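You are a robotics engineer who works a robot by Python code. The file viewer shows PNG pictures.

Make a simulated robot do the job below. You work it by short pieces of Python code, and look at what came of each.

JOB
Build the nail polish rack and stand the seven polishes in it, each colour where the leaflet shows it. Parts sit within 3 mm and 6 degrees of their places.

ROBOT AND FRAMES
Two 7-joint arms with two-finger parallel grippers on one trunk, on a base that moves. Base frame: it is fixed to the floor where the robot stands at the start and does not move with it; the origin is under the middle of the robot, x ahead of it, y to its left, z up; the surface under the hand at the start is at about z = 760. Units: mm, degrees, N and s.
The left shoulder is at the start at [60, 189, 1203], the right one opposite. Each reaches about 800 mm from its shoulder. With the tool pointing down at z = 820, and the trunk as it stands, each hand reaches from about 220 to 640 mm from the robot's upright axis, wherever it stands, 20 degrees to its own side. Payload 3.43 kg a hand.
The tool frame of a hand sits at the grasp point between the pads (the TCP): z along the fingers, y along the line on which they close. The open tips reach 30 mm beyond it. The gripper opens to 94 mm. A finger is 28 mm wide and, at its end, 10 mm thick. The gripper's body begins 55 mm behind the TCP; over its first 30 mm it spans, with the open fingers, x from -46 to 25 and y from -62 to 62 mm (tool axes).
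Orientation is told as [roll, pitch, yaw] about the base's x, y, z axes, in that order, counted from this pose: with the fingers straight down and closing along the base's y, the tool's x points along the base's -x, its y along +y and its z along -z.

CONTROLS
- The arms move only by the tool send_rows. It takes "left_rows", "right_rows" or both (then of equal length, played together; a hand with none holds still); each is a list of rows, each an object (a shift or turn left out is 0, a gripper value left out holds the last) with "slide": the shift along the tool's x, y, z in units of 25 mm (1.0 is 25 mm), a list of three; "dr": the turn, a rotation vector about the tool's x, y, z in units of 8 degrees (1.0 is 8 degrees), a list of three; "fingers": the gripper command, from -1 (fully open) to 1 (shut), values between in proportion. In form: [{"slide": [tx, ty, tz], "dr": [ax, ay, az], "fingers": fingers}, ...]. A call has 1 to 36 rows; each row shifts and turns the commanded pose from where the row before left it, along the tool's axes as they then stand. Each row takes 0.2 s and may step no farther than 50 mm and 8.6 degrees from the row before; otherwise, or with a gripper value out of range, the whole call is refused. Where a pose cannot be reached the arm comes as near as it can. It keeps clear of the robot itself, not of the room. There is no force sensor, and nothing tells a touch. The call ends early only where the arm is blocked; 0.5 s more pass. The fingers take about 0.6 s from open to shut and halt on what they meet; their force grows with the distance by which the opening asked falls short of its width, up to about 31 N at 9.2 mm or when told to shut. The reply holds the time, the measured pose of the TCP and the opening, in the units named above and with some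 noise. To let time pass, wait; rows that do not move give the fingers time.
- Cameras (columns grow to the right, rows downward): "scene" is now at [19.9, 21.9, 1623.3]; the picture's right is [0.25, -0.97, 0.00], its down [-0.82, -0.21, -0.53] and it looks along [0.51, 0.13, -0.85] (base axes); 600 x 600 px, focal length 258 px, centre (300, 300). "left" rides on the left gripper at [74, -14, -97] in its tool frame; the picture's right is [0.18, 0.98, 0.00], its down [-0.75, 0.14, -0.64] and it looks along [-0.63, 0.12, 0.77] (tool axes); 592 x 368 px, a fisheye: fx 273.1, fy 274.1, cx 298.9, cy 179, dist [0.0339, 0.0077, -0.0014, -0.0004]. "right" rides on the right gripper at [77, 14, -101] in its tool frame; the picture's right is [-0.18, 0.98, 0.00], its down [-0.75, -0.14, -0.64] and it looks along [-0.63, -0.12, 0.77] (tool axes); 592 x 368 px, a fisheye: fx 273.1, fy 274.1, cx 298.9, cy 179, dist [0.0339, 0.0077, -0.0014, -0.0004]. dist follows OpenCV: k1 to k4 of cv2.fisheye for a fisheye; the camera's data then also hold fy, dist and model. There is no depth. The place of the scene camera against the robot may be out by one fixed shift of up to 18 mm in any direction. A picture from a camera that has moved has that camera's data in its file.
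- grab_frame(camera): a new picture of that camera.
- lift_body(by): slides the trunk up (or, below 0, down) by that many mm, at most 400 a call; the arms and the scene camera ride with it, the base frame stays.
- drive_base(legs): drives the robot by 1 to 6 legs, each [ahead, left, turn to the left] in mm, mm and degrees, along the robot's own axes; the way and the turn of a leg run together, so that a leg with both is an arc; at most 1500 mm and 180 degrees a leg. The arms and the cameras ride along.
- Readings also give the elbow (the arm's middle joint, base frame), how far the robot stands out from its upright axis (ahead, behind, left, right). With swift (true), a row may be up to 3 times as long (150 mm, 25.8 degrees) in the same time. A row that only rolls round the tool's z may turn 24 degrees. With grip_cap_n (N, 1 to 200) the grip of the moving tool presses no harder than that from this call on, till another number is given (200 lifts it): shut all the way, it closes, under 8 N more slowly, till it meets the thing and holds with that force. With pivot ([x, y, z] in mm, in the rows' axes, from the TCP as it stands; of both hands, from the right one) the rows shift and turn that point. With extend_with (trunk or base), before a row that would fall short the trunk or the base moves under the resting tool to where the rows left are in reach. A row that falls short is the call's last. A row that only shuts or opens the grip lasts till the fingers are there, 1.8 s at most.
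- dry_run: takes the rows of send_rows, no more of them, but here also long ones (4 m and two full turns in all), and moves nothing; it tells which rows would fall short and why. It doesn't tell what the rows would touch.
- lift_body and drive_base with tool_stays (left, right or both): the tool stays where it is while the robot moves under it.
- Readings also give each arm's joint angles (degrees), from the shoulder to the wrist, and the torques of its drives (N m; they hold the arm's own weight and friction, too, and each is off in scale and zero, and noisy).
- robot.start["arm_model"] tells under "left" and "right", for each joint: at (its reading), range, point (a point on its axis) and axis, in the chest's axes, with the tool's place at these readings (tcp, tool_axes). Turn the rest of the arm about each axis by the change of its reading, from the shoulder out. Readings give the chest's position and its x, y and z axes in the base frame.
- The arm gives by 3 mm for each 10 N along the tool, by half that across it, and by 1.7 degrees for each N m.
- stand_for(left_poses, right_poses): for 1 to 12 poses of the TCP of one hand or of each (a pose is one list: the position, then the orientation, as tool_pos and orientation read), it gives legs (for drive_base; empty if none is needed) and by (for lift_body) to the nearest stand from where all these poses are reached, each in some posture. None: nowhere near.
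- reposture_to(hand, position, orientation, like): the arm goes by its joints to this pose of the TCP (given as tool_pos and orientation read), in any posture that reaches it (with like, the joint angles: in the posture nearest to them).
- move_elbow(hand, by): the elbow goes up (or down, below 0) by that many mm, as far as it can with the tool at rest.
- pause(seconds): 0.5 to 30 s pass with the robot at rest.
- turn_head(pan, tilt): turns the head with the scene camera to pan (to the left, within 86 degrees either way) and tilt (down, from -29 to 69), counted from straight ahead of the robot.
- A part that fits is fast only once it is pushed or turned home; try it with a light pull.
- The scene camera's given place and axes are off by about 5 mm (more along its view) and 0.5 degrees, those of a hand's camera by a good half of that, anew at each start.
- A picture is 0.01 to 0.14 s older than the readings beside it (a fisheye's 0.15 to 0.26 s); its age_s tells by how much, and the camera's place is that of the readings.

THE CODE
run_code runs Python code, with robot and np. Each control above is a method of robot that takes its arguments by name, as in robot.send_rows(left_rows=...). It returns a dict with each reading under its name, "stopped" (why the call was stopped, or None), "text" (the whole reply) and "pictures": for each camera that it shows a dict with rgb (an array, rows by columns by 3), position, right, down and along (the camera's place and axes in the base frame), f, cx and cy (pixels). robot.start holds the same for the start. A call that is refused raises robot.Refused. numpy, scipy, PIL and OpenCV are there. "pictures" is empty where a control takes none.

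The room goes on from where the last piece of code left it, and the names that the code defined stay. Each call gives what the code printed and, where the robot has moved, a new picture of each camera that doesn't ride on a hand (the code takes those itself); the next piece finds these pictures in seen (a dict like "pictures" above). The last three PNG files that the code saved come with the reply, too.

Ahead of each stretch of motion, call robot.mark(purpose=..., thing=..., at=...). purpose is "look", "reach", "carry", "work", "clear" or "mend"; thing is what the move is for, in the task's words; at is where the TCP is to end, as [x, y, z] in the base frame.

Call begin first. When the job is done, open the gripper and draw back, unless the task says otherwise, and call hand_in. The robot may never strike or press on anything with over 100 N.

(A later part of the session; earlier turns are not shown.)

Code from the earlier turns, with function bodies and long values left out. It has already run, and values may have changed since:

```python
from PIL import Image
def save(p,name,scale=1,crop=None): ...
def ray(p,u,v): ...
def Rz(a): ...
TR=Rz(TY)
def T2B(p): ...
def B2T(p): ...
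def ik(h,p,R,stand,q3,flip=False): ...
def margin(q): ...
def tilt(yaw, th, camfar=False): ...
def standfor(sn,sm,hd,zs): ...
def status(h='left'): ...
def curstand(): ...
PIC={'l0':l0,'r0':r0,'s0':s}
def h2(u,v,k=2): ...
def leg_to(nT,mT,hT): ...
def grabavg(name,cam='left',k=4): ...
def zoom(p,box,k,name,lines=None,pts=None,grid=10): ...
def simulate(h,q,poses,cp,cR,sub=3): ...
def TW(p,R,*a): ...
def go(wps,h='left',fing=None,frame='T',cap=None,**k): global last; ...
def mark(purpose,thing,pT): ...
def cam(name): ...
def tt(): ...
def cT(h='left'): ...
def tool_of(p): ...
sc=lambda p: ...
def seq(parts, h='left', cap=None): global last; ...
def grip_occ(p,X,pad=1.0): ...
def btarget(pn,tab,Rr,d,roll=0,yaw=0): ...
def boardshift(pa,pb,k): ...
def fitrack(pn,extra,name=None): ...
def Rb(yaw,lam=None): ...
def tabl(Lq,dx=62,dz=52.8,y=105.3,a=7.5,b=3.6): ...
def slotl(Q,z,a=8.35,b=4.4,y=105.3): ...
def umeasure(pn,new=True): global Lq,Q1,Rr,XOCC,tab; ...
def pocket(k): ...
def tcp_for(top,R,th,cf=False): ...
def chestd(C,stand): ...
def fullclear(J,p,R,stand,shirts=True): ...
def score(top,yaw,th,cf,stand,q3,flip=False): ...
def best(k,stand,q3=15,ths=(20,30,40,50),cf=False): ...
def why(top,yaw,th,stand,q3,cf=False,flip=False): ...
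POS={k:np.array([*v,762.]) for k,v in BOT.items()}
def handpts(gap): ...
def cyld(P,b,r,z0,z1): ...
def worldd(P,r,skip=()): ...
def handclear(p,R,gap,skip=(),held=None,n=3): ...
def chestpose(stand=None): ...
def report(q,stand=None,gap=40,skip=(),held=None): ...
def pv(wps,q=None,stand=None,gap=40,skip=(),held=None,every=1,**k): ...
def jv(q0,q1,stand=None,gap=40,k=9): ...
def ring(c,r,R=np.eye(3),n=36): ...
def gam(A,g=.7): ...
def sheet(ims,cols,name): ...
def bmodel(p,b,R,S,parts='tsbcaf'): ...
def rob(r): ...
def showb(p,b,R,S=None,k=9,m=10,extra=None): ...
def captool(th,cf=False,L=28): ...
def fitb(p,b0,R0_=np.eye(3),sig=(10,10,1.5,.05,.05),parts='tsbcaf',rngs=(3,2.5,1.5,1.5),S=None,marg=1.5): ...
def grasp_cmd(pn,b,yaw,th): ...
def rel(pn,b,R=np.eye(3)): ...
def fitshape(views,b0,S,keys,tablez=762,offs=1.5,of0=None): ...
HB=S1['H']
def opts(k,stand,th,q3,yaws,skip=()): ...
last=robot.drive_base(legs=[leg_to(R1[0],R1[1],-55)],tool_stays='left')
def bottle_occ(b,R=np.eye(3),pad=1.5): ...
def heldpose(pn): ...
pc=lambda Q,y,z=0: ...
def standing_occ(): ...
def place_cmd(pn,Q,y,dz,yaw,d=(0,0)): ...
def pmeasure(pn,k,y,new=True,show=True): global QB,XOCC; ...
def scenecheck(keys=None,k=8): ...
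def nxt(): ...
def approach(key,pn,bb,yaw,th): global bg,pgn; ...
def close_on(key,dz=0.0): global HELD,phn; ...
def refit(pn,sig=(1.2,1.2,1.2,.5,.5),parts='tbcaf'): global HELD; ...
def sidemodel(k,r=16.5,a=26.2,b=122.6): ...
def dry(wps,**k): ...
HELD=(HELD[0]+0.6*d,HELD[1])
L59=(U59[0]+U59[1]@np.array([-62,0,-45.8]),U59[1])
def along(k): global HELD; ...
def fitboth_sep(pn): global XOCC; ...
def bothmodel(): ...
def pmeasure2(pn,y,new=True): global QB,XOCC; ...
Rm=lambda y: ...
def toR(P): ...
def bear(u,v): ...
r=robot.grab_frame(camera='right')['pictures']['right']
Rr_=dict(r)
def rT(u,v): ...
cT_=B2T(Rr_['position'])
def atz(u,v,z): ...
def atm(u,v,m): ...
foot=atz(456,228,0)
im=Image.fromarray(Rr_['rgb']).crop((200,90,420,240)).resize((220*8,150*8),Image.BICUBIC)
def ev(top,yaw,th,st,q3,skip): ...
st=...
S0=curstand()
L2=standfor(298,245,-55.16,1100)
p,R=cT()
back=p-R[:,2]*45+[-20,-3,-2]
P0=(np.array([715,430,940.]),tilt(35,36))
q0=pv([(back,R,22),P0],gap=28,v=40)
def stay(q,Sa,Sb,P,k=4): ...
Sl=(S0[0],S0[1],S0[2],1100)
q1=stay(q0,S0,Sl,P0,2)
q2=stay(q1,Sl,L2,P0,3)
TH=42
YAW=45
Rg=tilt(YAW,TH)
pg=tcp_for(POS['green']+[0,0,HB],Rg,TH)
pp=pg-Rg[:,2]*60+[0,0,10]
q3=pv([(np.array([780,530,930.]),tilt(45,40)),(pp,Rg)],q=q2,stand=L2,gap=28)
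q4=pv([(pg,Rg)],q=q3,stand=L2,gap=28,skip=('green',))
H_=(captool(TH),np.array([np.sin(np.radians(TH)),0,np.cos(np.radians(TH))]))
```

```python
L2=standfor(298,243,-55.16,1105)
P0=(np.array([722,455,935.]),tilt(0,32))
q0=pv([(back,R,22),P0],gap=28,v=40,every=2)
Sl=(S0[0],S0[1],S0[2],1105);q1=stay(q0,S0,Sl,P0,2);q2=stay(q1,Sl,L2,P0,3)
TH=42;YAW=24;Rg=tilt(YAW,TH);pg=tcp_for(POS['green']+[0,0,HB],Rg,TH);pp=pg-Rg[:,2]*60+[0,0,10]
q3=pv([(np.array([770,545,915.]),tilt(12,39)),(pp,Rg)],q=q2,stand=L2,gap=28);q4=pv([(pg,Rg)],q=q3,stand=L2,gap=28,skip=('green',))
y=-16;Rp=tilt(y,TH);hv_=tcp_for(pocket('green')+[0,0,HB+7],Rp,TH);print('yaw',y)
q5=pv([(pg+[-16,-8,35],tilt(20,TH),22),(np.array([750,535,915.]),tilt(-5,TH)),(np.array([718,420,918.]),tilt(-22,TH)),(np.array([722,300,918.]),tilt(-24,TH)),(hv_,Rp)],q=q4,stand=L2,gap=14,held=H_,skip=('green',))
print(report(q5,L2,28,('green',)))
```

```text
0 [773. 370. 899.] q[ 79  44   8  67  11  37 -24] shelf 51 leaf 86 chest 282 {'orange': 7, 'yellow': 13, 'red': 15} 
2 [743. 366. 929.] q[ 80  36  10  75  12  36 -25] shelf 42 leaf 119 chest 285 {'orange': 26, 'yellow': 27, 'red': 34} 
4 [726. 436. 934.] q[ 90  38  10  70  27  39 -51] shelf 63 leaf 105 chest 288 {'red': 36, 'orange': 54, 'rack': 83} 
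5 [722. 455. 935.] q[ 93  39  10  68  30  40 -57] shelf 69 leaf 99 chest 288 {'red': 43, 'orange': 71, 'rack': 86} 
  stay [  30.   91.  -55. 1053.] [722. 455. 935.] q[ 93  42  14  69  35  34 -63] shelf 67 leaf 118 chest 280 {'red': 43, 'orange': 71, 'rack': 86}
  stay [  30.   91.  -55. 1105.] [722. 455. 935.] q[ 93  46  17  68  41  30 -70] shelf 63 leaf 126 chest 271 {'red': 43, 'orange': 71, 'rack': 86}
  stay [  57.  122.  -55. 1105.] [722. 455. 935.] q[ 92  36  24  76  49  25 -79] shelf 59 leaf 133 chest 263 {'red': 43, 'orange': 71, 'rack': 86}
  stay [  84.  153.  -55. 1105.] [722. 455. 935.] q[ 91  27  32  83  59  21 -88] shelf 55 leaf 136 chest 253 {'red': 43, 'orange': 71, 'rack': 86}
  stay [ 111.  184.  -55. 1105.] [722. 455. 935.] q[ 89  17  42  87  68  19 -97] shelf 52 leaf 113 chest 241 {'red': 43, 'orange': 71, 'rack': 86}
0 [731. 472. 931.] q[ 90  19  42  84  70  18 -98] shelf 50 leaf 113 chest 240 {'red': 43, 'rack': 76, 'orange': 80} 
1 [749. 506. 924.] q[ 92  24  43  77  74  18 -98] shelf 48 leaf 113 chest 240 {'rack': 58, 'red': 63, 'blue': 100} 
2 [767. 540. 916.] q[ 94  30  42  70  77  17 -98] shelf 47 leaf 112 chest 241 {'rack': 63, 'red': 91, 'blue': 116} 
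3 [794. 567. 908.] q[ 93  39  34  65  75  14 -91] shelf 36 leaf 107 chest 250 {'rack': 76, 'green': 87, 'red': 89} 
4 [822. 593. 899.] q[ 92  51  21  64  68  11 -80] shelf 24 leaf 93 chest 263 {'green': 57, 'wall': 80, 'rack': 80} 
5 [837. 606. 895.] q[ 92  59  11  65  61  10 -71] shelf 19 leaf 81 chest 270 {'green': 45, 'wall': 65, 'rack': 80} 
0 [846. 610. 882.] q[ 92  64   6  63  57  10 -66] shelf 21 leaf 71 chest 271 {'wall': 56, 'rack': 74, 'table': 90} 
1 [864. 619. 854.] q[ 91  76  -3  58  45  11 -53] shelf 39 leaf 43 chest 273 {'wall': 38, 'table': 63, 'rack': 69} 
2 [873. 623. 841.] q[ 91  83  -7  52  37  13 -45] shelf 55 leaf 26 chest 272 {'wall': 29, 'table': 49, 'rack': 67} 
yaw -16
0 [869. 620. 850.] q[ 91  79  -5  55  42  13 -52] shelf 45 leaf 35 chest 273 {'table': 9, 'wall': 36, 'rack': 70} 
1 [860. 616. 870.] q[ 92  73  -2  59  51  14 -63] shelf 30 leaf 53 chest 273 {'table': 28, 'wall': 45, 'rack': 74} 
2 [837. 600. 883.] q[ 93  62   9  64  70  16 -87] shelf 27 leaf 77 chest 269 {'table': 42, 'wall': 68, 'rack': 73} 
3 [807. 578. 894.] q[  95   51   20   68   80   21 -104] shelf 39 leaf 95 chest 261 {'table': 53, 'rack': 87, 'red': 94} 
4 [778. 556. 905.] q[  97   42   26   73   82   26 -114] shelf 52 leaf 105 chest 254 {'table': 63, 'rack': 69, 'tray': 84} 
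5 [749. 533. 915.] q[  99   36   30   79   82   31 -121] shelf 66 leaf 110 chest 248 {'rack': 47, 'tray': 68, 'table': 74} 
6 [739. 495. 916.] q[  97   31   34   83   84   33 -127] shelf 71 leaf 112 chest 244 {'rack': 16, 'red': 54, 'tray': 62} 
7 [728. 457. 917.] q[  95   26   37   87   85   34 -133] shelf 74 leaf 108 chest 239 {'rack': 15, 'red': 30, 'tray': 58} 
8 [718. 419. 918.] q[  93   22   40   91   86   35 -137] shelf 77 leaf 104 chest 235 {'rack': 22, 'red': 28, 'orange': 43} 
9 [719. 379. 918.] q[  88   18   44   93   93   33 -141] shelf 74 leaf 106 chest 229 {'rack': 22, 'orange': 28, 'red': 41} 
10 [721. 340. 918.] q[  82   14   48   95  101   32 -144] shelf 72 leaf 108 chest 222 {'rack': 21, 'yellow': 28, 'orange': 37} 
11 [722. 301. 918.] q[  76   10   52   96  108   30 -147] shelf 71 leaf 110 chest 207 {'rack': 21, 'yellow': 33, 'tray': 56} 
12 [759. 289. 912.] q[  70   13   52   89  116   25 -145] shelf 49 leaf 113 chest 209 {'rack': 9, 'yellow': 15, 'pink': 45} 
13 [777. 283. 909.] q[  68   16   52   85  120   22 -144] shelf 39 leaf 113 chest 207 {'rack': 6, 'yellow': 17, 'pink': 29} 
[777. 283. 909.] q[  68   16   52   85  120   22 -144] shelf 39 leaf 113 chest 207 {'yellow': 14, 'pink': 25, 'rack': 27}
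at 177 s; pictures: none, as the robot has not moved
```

```python
status()
print(back,P0,L2,S0,TH,YAW,pg,pp)
print(POS, HELD)
```

```text
t 177.0 stop None | left T-pos [777.8 372.8 893.8] err(T) [-2.5  1.7  2.1] rot [-0.3 -0.  -0. ] gap 14.2 q [79.5, 45.5, 7.9, 65.4, 12.0, 37.0, -24.5] chestz 1000.7 clr {'shelf': 53, 'up': 226, 'leaf': 80, 'wall': 145, 'lwall': 362}
[741.02804747 365.29745648 930.27238681] (array([722., 455., 935.]), array([[-0.8480481 ,  0.        ,  0.52991926],
       [ 0.        ,  1.        ,  0.        ],
       [-0.52991926,  0.        , -0.8480481 ]])) (111, 184, -55.16, 1105) (np.float64(30.3279725526215), np.float64(91.41779958436669), -55.16, np.float64(1000.7)) 42 24 [873.29500188 622.67905644 840.60507303] [836.61812832 606.34946025 895.19376256]
{'green': array([883., 627., 762.]), 'purple': array([848.49755237, 349.98954724, 859.7       ]), 'blue': array([847.91951454, 395.98591527, 859.7       ]), 'pink': array([849.0755902, 303.9931792, 859.7      ]), 'yellow': array([786.79146655, 326.21226875, 814.        ]), 'red': array([785.63539088, 418.20500481, 814.        ]), 'orange': array([786.21342871, 372.20863678, 814.        ])} (array([-2.59417928,  0.06420502,  7.6880188 ]), array([ 0.43083986, -0.00256708,  0.90242475]))
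at 177 s; pictures: none, as the robot has not moved
```

```python
p,R=cT();print(p,back,back-p, R[:,2])
q1=pv([(back,R,22),P0],gap=28,skip=('orange',),v=40,every=2)
```

```text
[780.38499937 371.13878061 891.74788447] [741.02804747 365.29745648 930.27238681] [-39.3569519   -5.84132413  38.52450234] [ 0.43015449  0.06314054 -0.9005445 ]
0 [773. 370. 899.] q[ 79  44   8  67  11  37 -24] shelf 51 leaf 86 chest 282 {'yellow': 13, 'red': 15, 'rack': 24} 
2 [743. 366. 929.] q[ 80  36  10  75  12  36 -25] shelf 42 leaf 119 chest 285 {'yellow': 27, 'red': 34, 'purple': 65} 
4 [726. 436. 934.] q[ 90  38  10  70  27  39 -51] shelf 63 leaf 105 chest 288 {'red': 36, 'rack': 83, 'blue': 85} 
5 [722. 455. 935.] q[ 93  39  10  68  30  40 -57] shelf 69 leaf 99 chest 288 {'red': 43, 'rack': 86, 'blue': 94}
at 177 s; pictures: none, as the robot has not moved
```

```python
p,R=cT()
mark('clear','orange polish',back)
seq([([(p+[0,0,1.5],R)],None,dict(v=4)),(None,28,{})])
mark('reach','green polish',pg)
go([(back,R,22),P0],v=40)
pn=nxt();grabavg(pn);save(PIC[pn],'a.png',2)
```

```text
t 177.7 stop None | left T-pos [777.3 372.5 893.4] err(T) [-3.1  1.3  0.2] rot [-0.2  0.   0. ] gap 28.4 q [79.4, 45.3, 8.0, 65.6, 12.0, 36.8, -24.5] chestz 1000.6 clr {'shelf': 53, 'up': 226, 'leaf': 80, 'wall': 145, 'lwall': 363}
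t 179.5 stop None | left T-pos [718.3 455.9 935.7] err(T) [-3.7  0.9  0.7] rot [-0.3 -0.  -0.1] gap 28.4 q [93.5, 37.7, 10.9, 69.1, 30.9, 40.4, -58.3] chestz 1000.6 clr {'shelf': 72, 'up': 226, 'leaf': 103, 'wall': 219, 'lwall': 275}
at 179 s; pictures: scene, a.png
```

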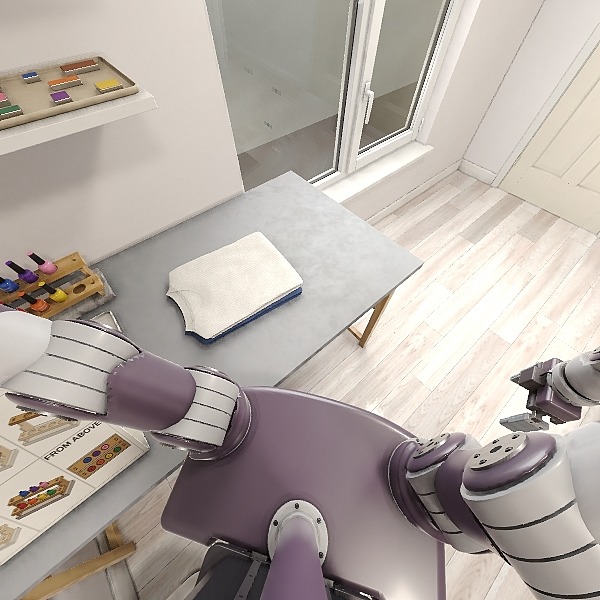

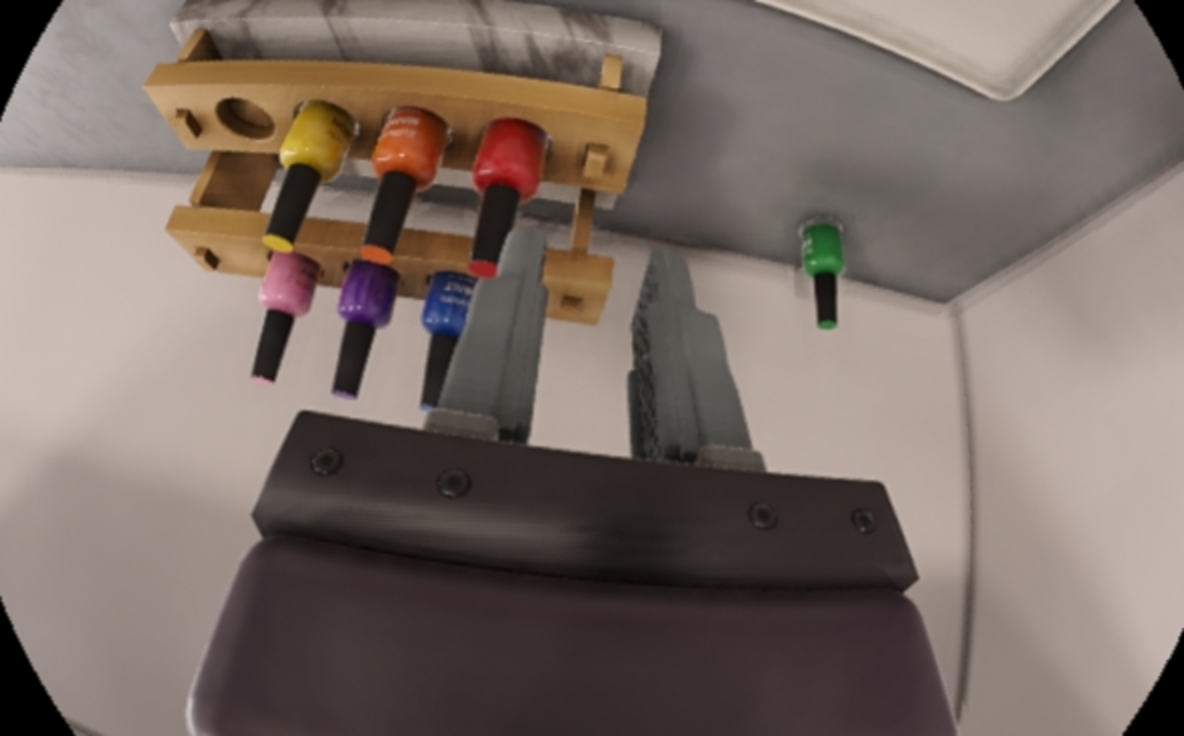

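```python
bb,_=fitb(cam(pn),T2B(POS['green']),rngs=(7,4,2.5,1.5,1.5));print(B2T(bb))
showb(cam(pn),bb,np.eye(3),k=7).save('c.png')
S0=curstand();print(S0)
q=last['left_joint angles']
S1=(S0[0],S0[1],S0[2],1105)
q=stay(q,S0,S1,P0);qL=stay(q,S1,L2,P0)
for th,yaw in [(42,24),(42,19),(40,19),(39,21)]:
    Rg=tilt(yaw,th);pg=tcp_for(POS['green']+[0,0,75.3],Rg,th);pp=pg-Rg[:,2]*55+[0,0,14]
    print(th,yaw,pg,pp)
    pv([((770,545,915),tilt(10,38)),(pp,Rg),(pg-Rg[:,2]*25,Rg),(pg,Rg)],q=qL,stand=L2,gap=34,skip=('green',),v=40,every=3)
print(leg_to(111,184,-55.16))
```

```text
bottle [884.7 628.8 762.3] tilt(T) [-0.01  0.01] sd [0.91 0.71 0.58 0.05 0.05] n 88 rms 0.83
[884.71847616 628.82085084 762.31615789]
(np.float64(30.25858596537873), np.float64(91.7263210609462), -55.16, np.float64(1000.6))
  stay [  30.   92.  -55. 1027.] [722. 455. 935.] q[ 93  40  12  68  32  37 -60] shelf 68 leaf 111 chest 284 {'red': 43, 'orange': 71, 'rack': 86}
  stay [  30.   92.  -55. 1053.] [722. 455. 935.] q[ 93  42  14  69  35  34 -63] shelf 67 leaf 118 chest 279 {'red': 43, 'orange': 71, 'rack': 86}
  stay [  30.   92.  -55. 1079.] [722. 455. 935.] q[ 93  44  16  68  38  32 -66] shelf 65 leaf 122 chest 275 {'red': 43, 'orange': 71, 'rack': 86}
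  stay [  30.   92.  -55. 1105.] [722. 455. 935.] q[ 93  46  18  67  41  30 -70] shelf 63 leaf 126 chest 271 {'red': 43, 'orange': 71, 'rack': 86}
  stay [  50.  115.  -55. 1105.] [722. 455. 935.] q[ 92  38  23  74  47  26 -76] shelf 60 leaf 131 chest 265 {'red': 43, 'orange': 71, 'rack': 86}
  stay [  71.  138.  -55. 1105.] [722. 455. 935.] q[ 91  31  29  79  54  23 -83] shelf 57 leaf 134 chest 258 {'red': 43, 'orange': 71, 'rack': 86}
  stay [  91.  161.  -55. 1105.] [722. 455. 935.] q[ 90  24  35  84  61  20 -90] shelf 54 leaf 137 chest 250 {'red': 43, 'orange': 71, 'rack': 86}
  stay [ 111.  184.  -55. 1105.] [722. 455. 935.] q[ 89  16  42  87  68  19 -96] shelf 52 leaf 113 chest 240 {'red': 43, 'orange': 71, 'rack': 86}
42 24 [873.29500188 622.67905644 840.59060084] [839.67453445 607.71025993 895.46356624]
0 [731. 471. 931.] q[ 90  19  42  84  69  19 -97] shelf 50 leaf 113 chest 240 {'red': 41, 'orange': 77, 'rack': 77} 
3 [791. 564. 909.] q[ 93  39  33  66  71  16 -89] shelf 36 leaf 107 chest 251 {'rack': 70, 'red': 90, 'wall': 112} 
6 [862. 618. 855.] q[ 91  74   0  57  47  11 -55] shelf 39 leaf 49 chest 272 {'wall': 39, 'table': 63, 'rack': 68} 
7 [873. 623. 841.] q[ 91  82  -6  52  37  13 -45] shelf 55 leaf 27 chest 272 {'wall': 27, 'table': 49, 'rack': 67} 
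42 19 [872.95533728 623.54134526 840.59060084] [838.1581893  611.55972635 895.46356624]
0 [731. 472. 931.] q[ 90  19  42  84  69  19 -97] shelf 50 leaf 113 chest 240 {'red': 41, 'rack': 77, 'orange': 77} 
3 [791. 565. 909.] q[ 94  39  33  66  70  17 -90] shelf 37 leaf 107 chest 251 {'rack': 71, 'red': 92, 'wall': 113} 
6 [861. 619. 855.] q[ 93  72   6  51  50  16 -63] shelf 46 leaf 52 chest 270 {'wall': 41, 'table': 63, 'rack': 73} 
7 [873. 624. 841.] q[ 92  80   0  46  43  18 -55] shelf 62 leaf 29 chest 271 {'wall': 29, 'table': 49, 'tray': 68} 
40 19 [873.60160846 623.76387427 840.89733761] [840.17438907 612.2539596  897.02978198]
0 [731. 472. 931.] q[ 90  19  42  84  69  19 -97] shelf 50 leaf 113 chest 240 {'red': 41, 'rack': 77, 'orange': 77} 
3 [792. 566. 909.] q[ 94  40  31  67  67  17 -87] shelf 34 leaf 106 chest 254 {'rack': 72, 'red': 93, 'wall': 112} 
6 [862. 620. 856.] q[ 92  75   2  50  40  18 -53] shelf 43 leaf 47 chest 272 {'wall': 40, 'table': 64, 'rack': 74} 
7 [874. 624. 841.] q[ 92  82  -2  44  34  21 -46] shelf 62 leaf 24 chest 272 {'wall': 29, 'table': 49, 'tray': 73} 
39 21 [874.03588387 623.55899821 841.03629134] [841.72221792 611.15494401 897.77931922]
0 [731. 472. 931.] q[ 90  19  42  84  69  19 -97] shelf 50 leaf 113 chest 240 {'red': 41, 'rack': 77, 'orange': 77} 
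3 [792. 566. 910.] q[ 94  41  30  67  66  16 -86] shelf 32 leaf 105 chest 255 {'rack': 72, 'red': 92, 'wall': 112} 
6 [863. 619. 856.] q[ 92  76  -1  52  33  18 -44] shelf 40 leaf 44 chest 273 {'wall': 39, 'table': 64, 'rack': 73} 
7 [874. 624. 841.] q[ 91  83  -4  44  28  21 -38] shelf 60 leaf 22 chest 272 {'wall': 28, 'table': 49, 'rack': 73} 
[-26.179650310665348, 117.75770785459552, 0.0]
at 179 s; pictures: c.png
```

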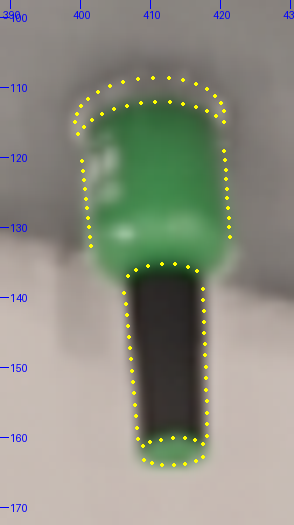

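```python
POS['green']=np.array([884.,628.,762.])
TH,YAW=42,19
Rg=tilt(YAW,TH);pg=tcp_for(POS['green']+[0,0,75.3],Rg,TH);pp=pg-Rg[:,2]*55+[0,0,14]
mark('reach','green polish',pg)
last=robot.lift_body(by=104,tool_stays='left');status();print(curstand())
```

```text
t 181.6 stop None | left T-pos [718.5 454.9 934.6] err(T) [-3.5 -0.1 -0.4] rot [-0.3 -0.  -0.1] gap 28.4 q [93.4, 45.0, 16.2, 69.8, 42.3, 29.6, -72.0] chestz 1100.9 clr {'shelf': 67, 'up': 187, 'leaf': 123, 'wall': 217, 'lwall': 276}
(np.float64(31.263573153845154), np.float64(91.72545444779313), -55.16, np.float64(1100.9))
at 182 s; pictures: scene
```

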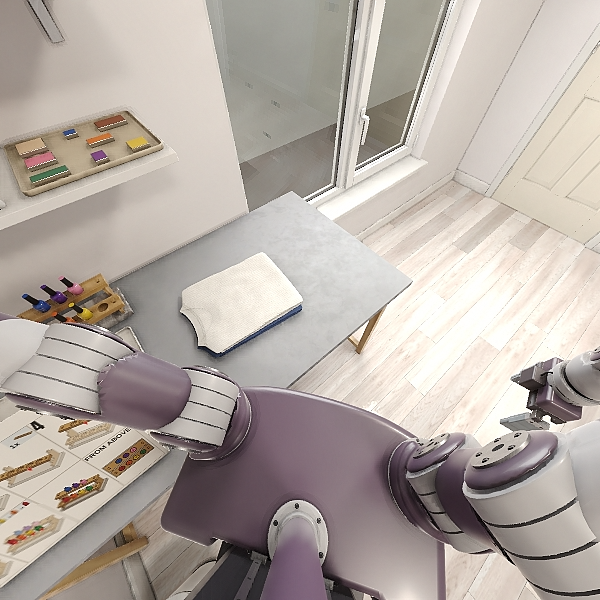

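```python
A=sc(seen['scene'])
print(type(A), A.keys() if hasattr(A,'keys') else '')
zoom(A,(0,480,220,600),6,None).save('a.png')
def bp(A,u,v,z):
    d=np.array(A['along'])+np.array(A['right'])*(u-A['cx'])/A['f']+np.array(A['down'])*(v-A['cy'])/A['f'];o=np.array(A['position'])
    return B2T(o+d*(z-o[2])/d[2])
for uv in [(135,548),(120,530),(30,590),(358,352),(388,292)]:
    print(uv,[bp(A,*uv,z).round() for z in (0,100,200,400,700)])
print({k:v for k,v in last.items() if 'stand' in k or 'out' in k})
print(last['text'])
```

```text
<class 'dict'> dict_keys(['position', 'right', 'down', 'along', 'f', 'cx', 'cy', 'age_s', 'rgb'])
(135, 548) [array([289., 837.,  -0.]), array([274., 787., 100.]), array([259., 737., 200.]), array([229., 636., 400.]), array([185., 486., 700.])]
(120, 530) [array([391., 865.,   0.]), array([370., 813., 100.]), array([348., 761., 200.]), array([305., 657., 400.]), array([240., 501., 700.])]
(30, 590) [array([ 445., 1218.,   -0.]), array([ 420., 1143.,  100.]), array([ 395., 1068.,  200.]), array([345., 917., 400.]), array([269., 692., 700.])]
(358, 352) [array([ 268., -566.,    0.]), array([ 255., -524.,  100.]), array([ 241., -483.,  200.]), array([ 214., -400.,  400.]), array([ 174., -275.,  700.])]
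(388, 292) [array([  435., -1056.,     0.]), array([ 410., -982.,  100.]), array([ 386., -909.,  200.]), array([ 337., -761.,  400.]), array([ 264., -540.,  700.])]
{'stands out': [312.0, 264.0, 809.0, 474.0]}
t: 181.6
left_tool_pos: [669.2, 524.7, 934.6]
left_orientation: [-0.3, -32.0, 5.8]
left_finger_gap: 28.4
left_joint angles: [93.4, 45.0, 16.2, 69.8, 42.3, 29.6, -72.0]
left_joint torques: [0.94, -17.77, -13.42, -5.39, 0.29, -0.05, 0.15]
left_elbow: [395.5, 356.1, 1260.8]
right_tool_pos: [-105.0, -341.7, 973.7]
right_orientation: [0.2, -0.2, 20.5]
right_finger_gap: 94.2
right_joint angles: [45.5, -5.7, 33.8, 117.9, 0.3, 34.4, -115.7]
right_joint torques: [0.49, -7.91, -8.23, -3.24, -0.01, 0.22, -0.02]
right_elbow: [-89.9, -165.6, 1385.9]
trunk travel left (down, up): [-677.0, 313.0]
robot x, y, heading: [19.6, 97.7, -49.4]
stands out: [312.0, 264.0, 809.0, 474.0]
chest position: [21.9, 94.4, 1100.9]
chest axes: [[0.6505, -0.7595, 0.0001], [0.7595, 0.6505, -0.0011], [0.0008, 0.0008, 1.0]]
head pan, tilt: [14.5, 57.9]
at 182 s; pictures: a.png
```

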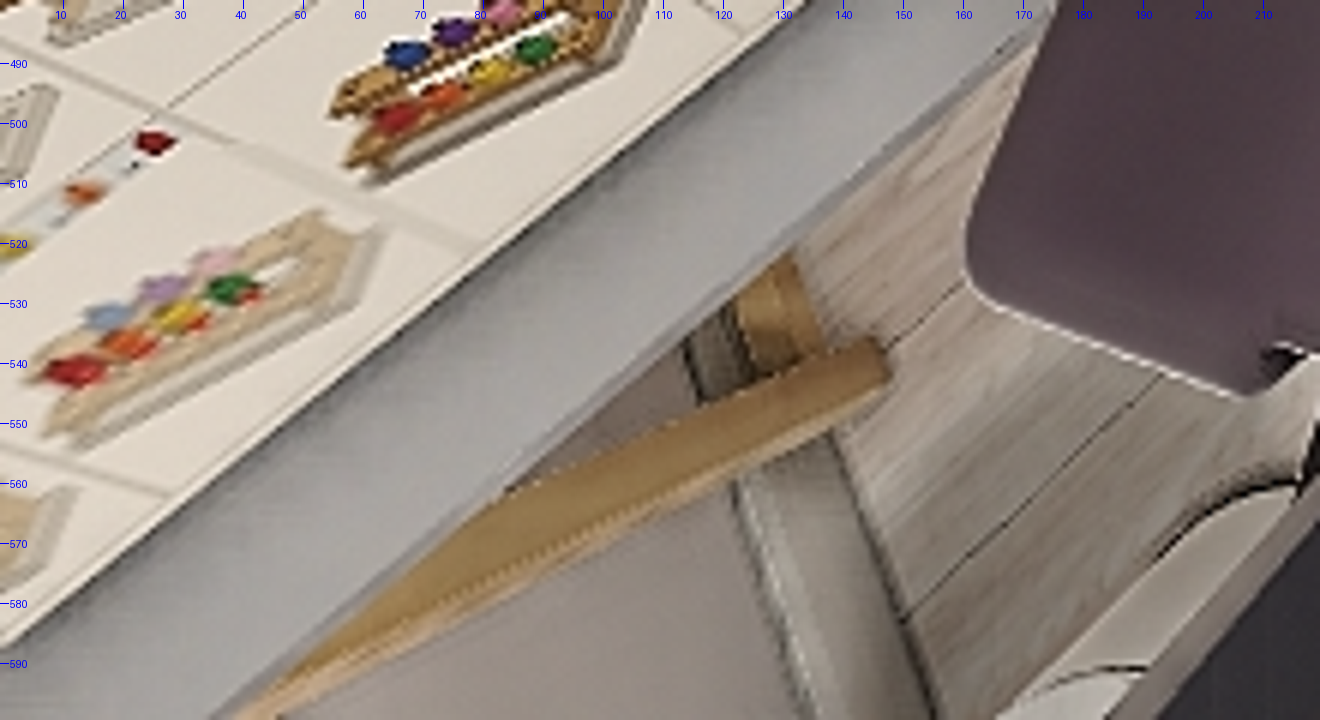

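```python
last=robot.drive_base(legs=[leg_to(111,184,-55.16)],tool_stays='left');status();print(curstand(), last['stopped'])
pn=nxt();grabavg(pn);save(PIC[pn],'a.png',2)
bb,_=fitb(cam(pn),T2B(POS['green']),rngs=(7,4,2.5,1.5,1.5));print(B2T(bb))
showb(cam(pn),bb,np.eye(3),k=7).save('c.png')
```

```text
t 184.8 stop None | left T-pos [717.2 453.  935. ] err(T) [-4.8 -2.   0. ] rot [-0.2 -0.1 -0.3] gap 28.4 q [90.5, 15.6, 41.2, 88.8, 68.7, 19.5, -98.5] chestz 1101.7 clr {'shelf': 57, 'up': 138, 'leaf': 112, 'wall': 218, 'lwall': 278}
(np.float64(112.03642888057165), np.float64(179.05990227766966), -55.559999999999995, np.float64(1101.7)) None
bottle [882.3 627.4 760.4] tilt(T) [-0.01  0.02] sd [0.88 0.69 0.55 0.05 0.05] n 94 rms 0.81
[882.34812979 627.42839694 760.35662759]
at 185 s; pictures: scene, a.png, c.png
```

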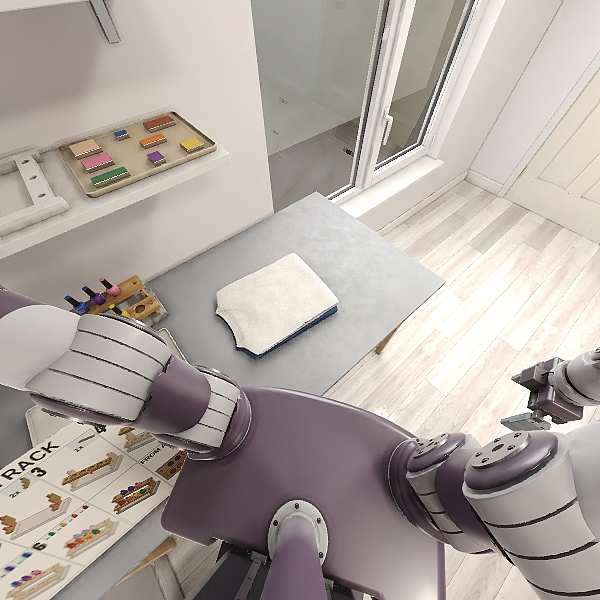

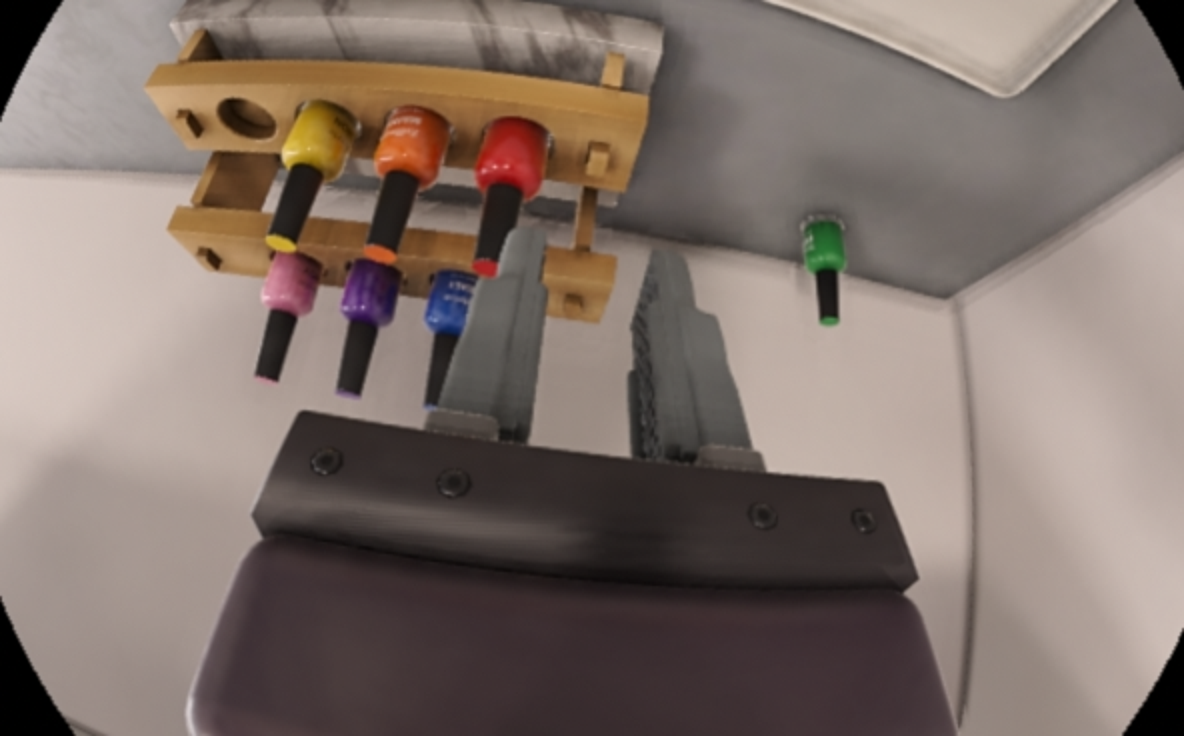

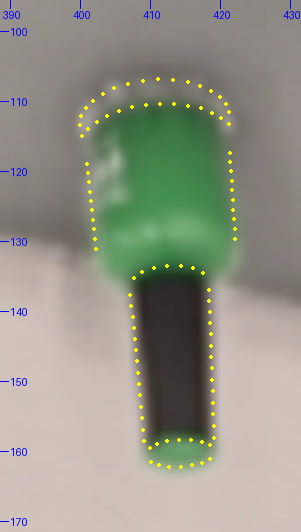

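```python
POS['green']=np.array([883.5,628.,762.])
off=np.array([4.,1.5,0])
pg=tcp_for(POS['green']+[0,0,75.3],Rg,TH);pp=pg-Rg[:,2]*55+[0,0,14]
W=[((770,545,915),tilt(10,38)),(pp,Rg)]
qg=pv(W+[(pg-Rg[:,2]*25,Rg),(pg,Rg)],gap=34,skip=('green',),v=40,every=1)
dry(W+[(pg-Rg[:,2]*25+off,Rg),(pg+off,Rg)],v=40)
```

```text
0 [731. 472. 931.] q[ 91  20  40  85  69  19 -97] shelf 50 leaf 112 chest 244 {'red': 41, 'rack': 77, 'orange': 77} 
1 [749. 505. 924.] q[ 93  25  38  79  70  19 -97] shelf 47 leaf 112 chest 245 {'rack': 58, 'red': 59, 'blue': 97} 
2 [766. 538. 917.] q[ 94  32  36  72  71  19 -95] shelf 45 leaf 111 chest 248 {'rack': 59, 'red': 87, 'blue': 116} 
3 [791. 566. 909.] q[ 95  40  30  67  69  17 -90] shelf 37 leaf 104 chest 254 {'rack': 72, 'red': 92, 'wall': 113} 
4 [818. 592. 901.] q[ 94  51  21  62  64  16 -81] shelf 30 leaf 92 chest 263 {'wall': 85, 'rack': 87, 'red': 103} 
5 [843. 614. 888.] q[ 94  62  11  57  55  16 -69] shelf 28 leaf 74 chest 269 {'wall': 59, 'rack': 83, 'table': 96} 
6 [861. 620. 855.] q[ 93  73   4  50  48  17 -62] shelf 48 leaf 46 chest 271 {'wall': 40, 'table': 63, 'rack': 74} 
7 [873. 625. 841.] q[ 93  81  -1  45  41  19 -53] shelf 65 leaf 24 chest 271 {'wall': 28, 'table': 49, 'tray': 68} 
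8 every row is in reach
at 185 s; pictures: scene
```

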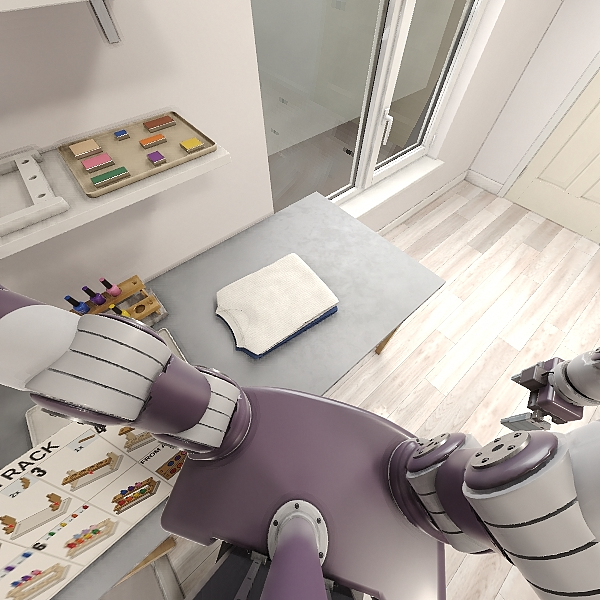

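```python
go([((770,545,912),tilt(10,38)),(pp+[2,1,0],Rg)],fing=34,v=38)
pn=nxt();grabavg(pn);save(PIC[pn],'a.png',2)
bb,_=fitb(cam(pn),T2B(POS['green']),rngs=(7,4,2.5,1.5,1.5));print(B2T(bb))
showb(cam(pn),bb,np.eye(3),k=7).save('c.png')
print(last['left_elbow'],B2T(np.array(last['left_elbow'])))
w=grasp_cmd(pn,bb,YAW,TH);print(w[0])
pv([(w[0]-w[1][:,2]*25,w[1]),(w[0],w[1],12)],gap=34,skip=('green',),v=30,every=1)
```

```text
t 186.8 stop None | left T-pos [836.3 611.  897.3] err(T) [-4.3 -2.5  1.8] rot [-0.1 -0.2 -0.3] gap 34.5 q [94.5, 56.8, 16.4, 57.8, 57.8, 16.2, -72.1] chestz 1101.7 clr {'shelf': 29, 'up': 186, 'leaf': 82, 'wall': 100, 'lwall': 138}
bottle [880.  628.  761.3] tilt(T) [-0.01  0.01] sd [0.37 0.2  0.25 0.05 0.05] n 94 rms 0.86
[879.96681956 627.97950166 761.25836034]
[484.9, 475.8, 1199.6] [ 530.20385206  424.73229835 1199.6       ]
[876.24239492 626.60027808 837.94963355]
0 [847. 616. 884.] q[ 94  63  12  55  53  16 -67] shelf 30 leaf 71 chest 269 {'wall': 55, 'rack': 82, 'table': 92} 
1 [859. 620. 860.] q[ 93  71   7  50  49  17 -62] shelf 44 leaf 53 chest 270 {'wall': 43, 'table': 69, 'rack': 75} 
2 [866. 623. 850.] q[ 93  76   4  47  45  18 -58] shelf 54 leaf 39 chest 270 {'wall': 36, 'table': 58, 'tray': 72} 
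3 [873. 625. 842.] q[ 93  80   1  44  41  19 -53] shelf 64 leaf 26 chest 271 {'wall': 29, 'table': 50, 'tray': 69} 
4 [876. 627. 838.] q[ 93  83  -1  42  38  20 -51] shelf 70 leaf 19 chest 271 {'wall': 25, 'table': 46, 'tray': 68}
at 187 s; pictures: scene, a.png, c.png
```

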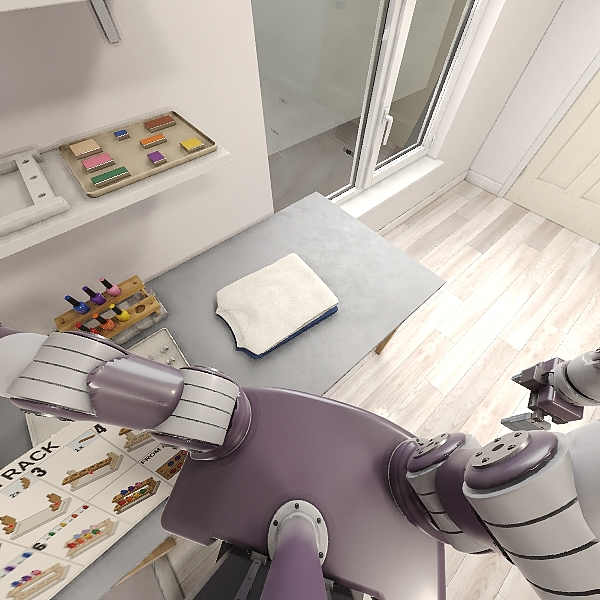

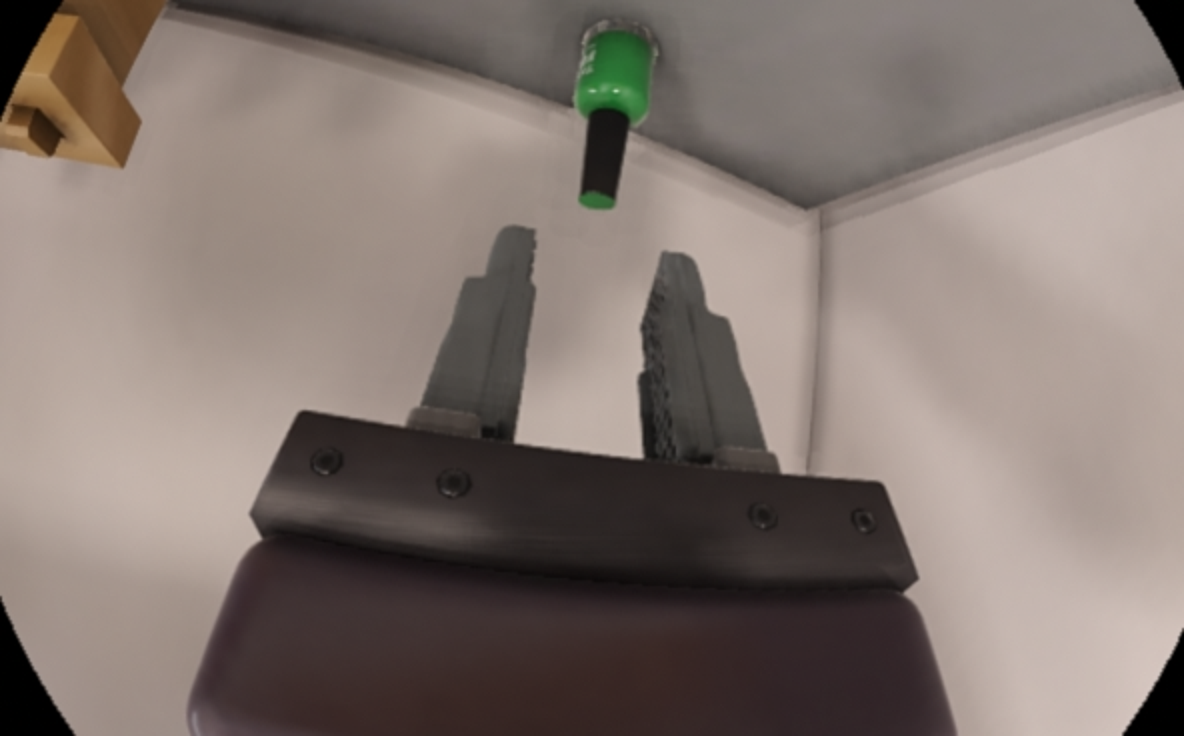

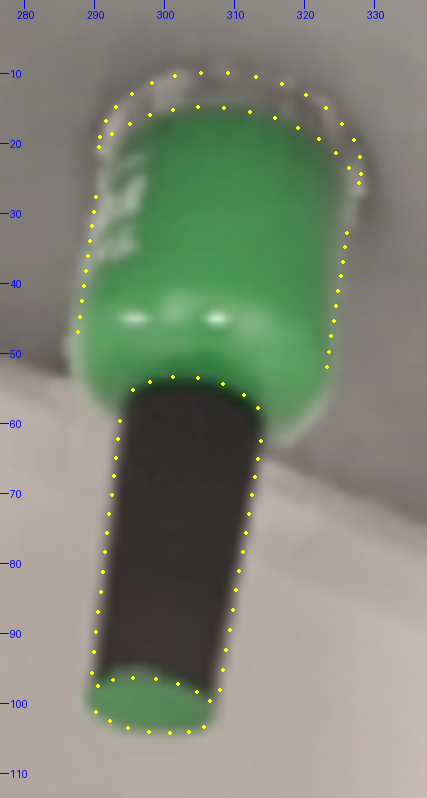

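```python
approach('green',pn,bb+TR@np.array([-0.8,-0.3,1.3]),YAW,TH)
print(captool(TH))
```

```text
0 [846. 616. 884.] q[ 94  63  12  55  53  16 -67] shelf 30 leaf 71 chest 269 {'wall': 55, 'rack': 82, 'table': 92} 
4 [875. 626. 839.] q[ 93  82  -1  43  39  19 -51] shelf 68 leaf 21 chest 271 {'wall': 26, 'table': 48, 'tray': 68} 
t 188.1 stop None | left T-pos [871.6 624.1 840.2] err(T) [-3.8 -2.2  1. ] rot [-0.1 -0.  -0.3] gap 34.5 q [93.2, 78.4, 2.7, 44.7, 43.6, 18.7, -56.4] chestz 1101.4 clr {'shelf': 63, 'up': 254, 'leaf': 30, 'wall': 64, 'lwall': 124}
bottle [881.2 628.5 761. ] tilt(T) [-0. -0.] sd [0.21 0.12 0.09 0.05 0.05] n 95 rms 0.83
l99 (array([-4.78955525,  0.22253905, 10.63004212]), array([0.66915476, 0.0027652 , 0.74311793]))
[-5.69291498  0.          9.55386386]
at 188 s; pictures: scene, a.png, c.png
```

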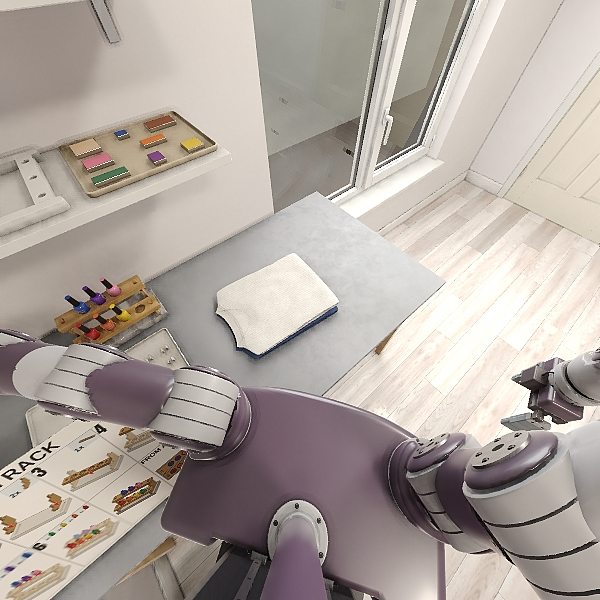

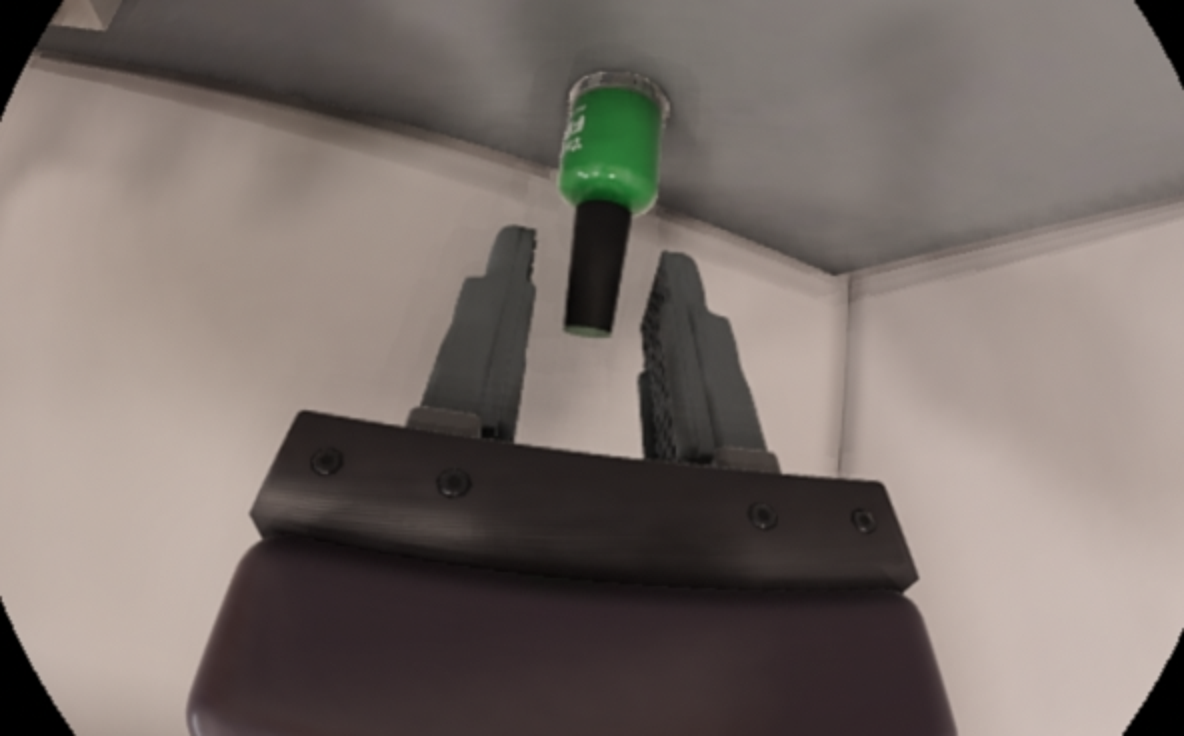

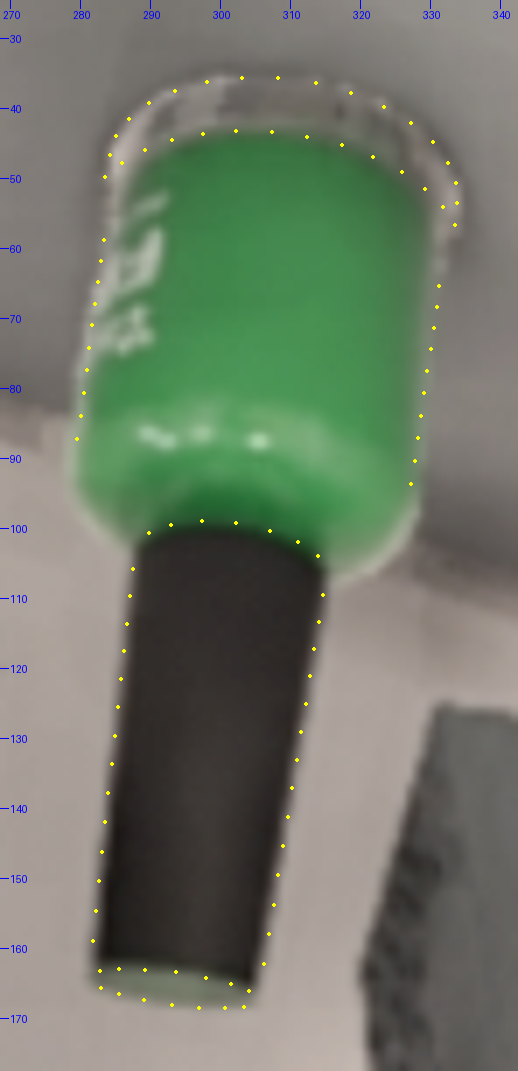

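```python
close_on('green')
save(PIC[phn],'a.png',2);print(HELD)
hov=place_cmd('l59',L59,-69,8,-16);print(hov[0])
print(PIC['l59']['cmd'][0]-tool_of(cam('l59'))[0], PIC[phn]['cmd'][0]-tool_of(cam(phn))[0])
hov2=place_cmd(phn,L59,-69,8,-16);print(hov2[0])
```

```text
t 188.6 stop None | left T-pos [871.3 624.4 840.3] err(T) [-4.2 -1.9  1.1] rot [-0.2  0.   0.2] gap 14.5 q [93.1, 78.4, 2.5, 44.9, 43.0, 18.3, -55.4] chestz 1101.4 clr {'shelf': 63, 'up': 253, 'leaf': 30, 'wall': 63, 'lwall': 124}
bottle [880.9 626.6 761.1] tilt(T) [-0.13  0.66] sd [0.23 0.18 0.17 0.35 0.37] n 61 rms 0.93
foot in tool [45.61  0.21 66.6 ] -> [45.7  -0.45 65.95] top [-4.77  0.17 10.05] axis [ 0.67  -0.008  0.742]
(array([-4.77451209,  0.16980603, 10.05471081]), array([ 0.67019359, -0.00823389,  0.74214066]))
[777.18706447 284.45210045 907.57557494]
[ 0.41931746 -0.06439403 -1.894578  ] [ 4.08594771  2.80348033 -1.40905539]
[781.12300676 286.93750565 908.06109755]
at 189 s; pictures: scene, c.png, a.png
```

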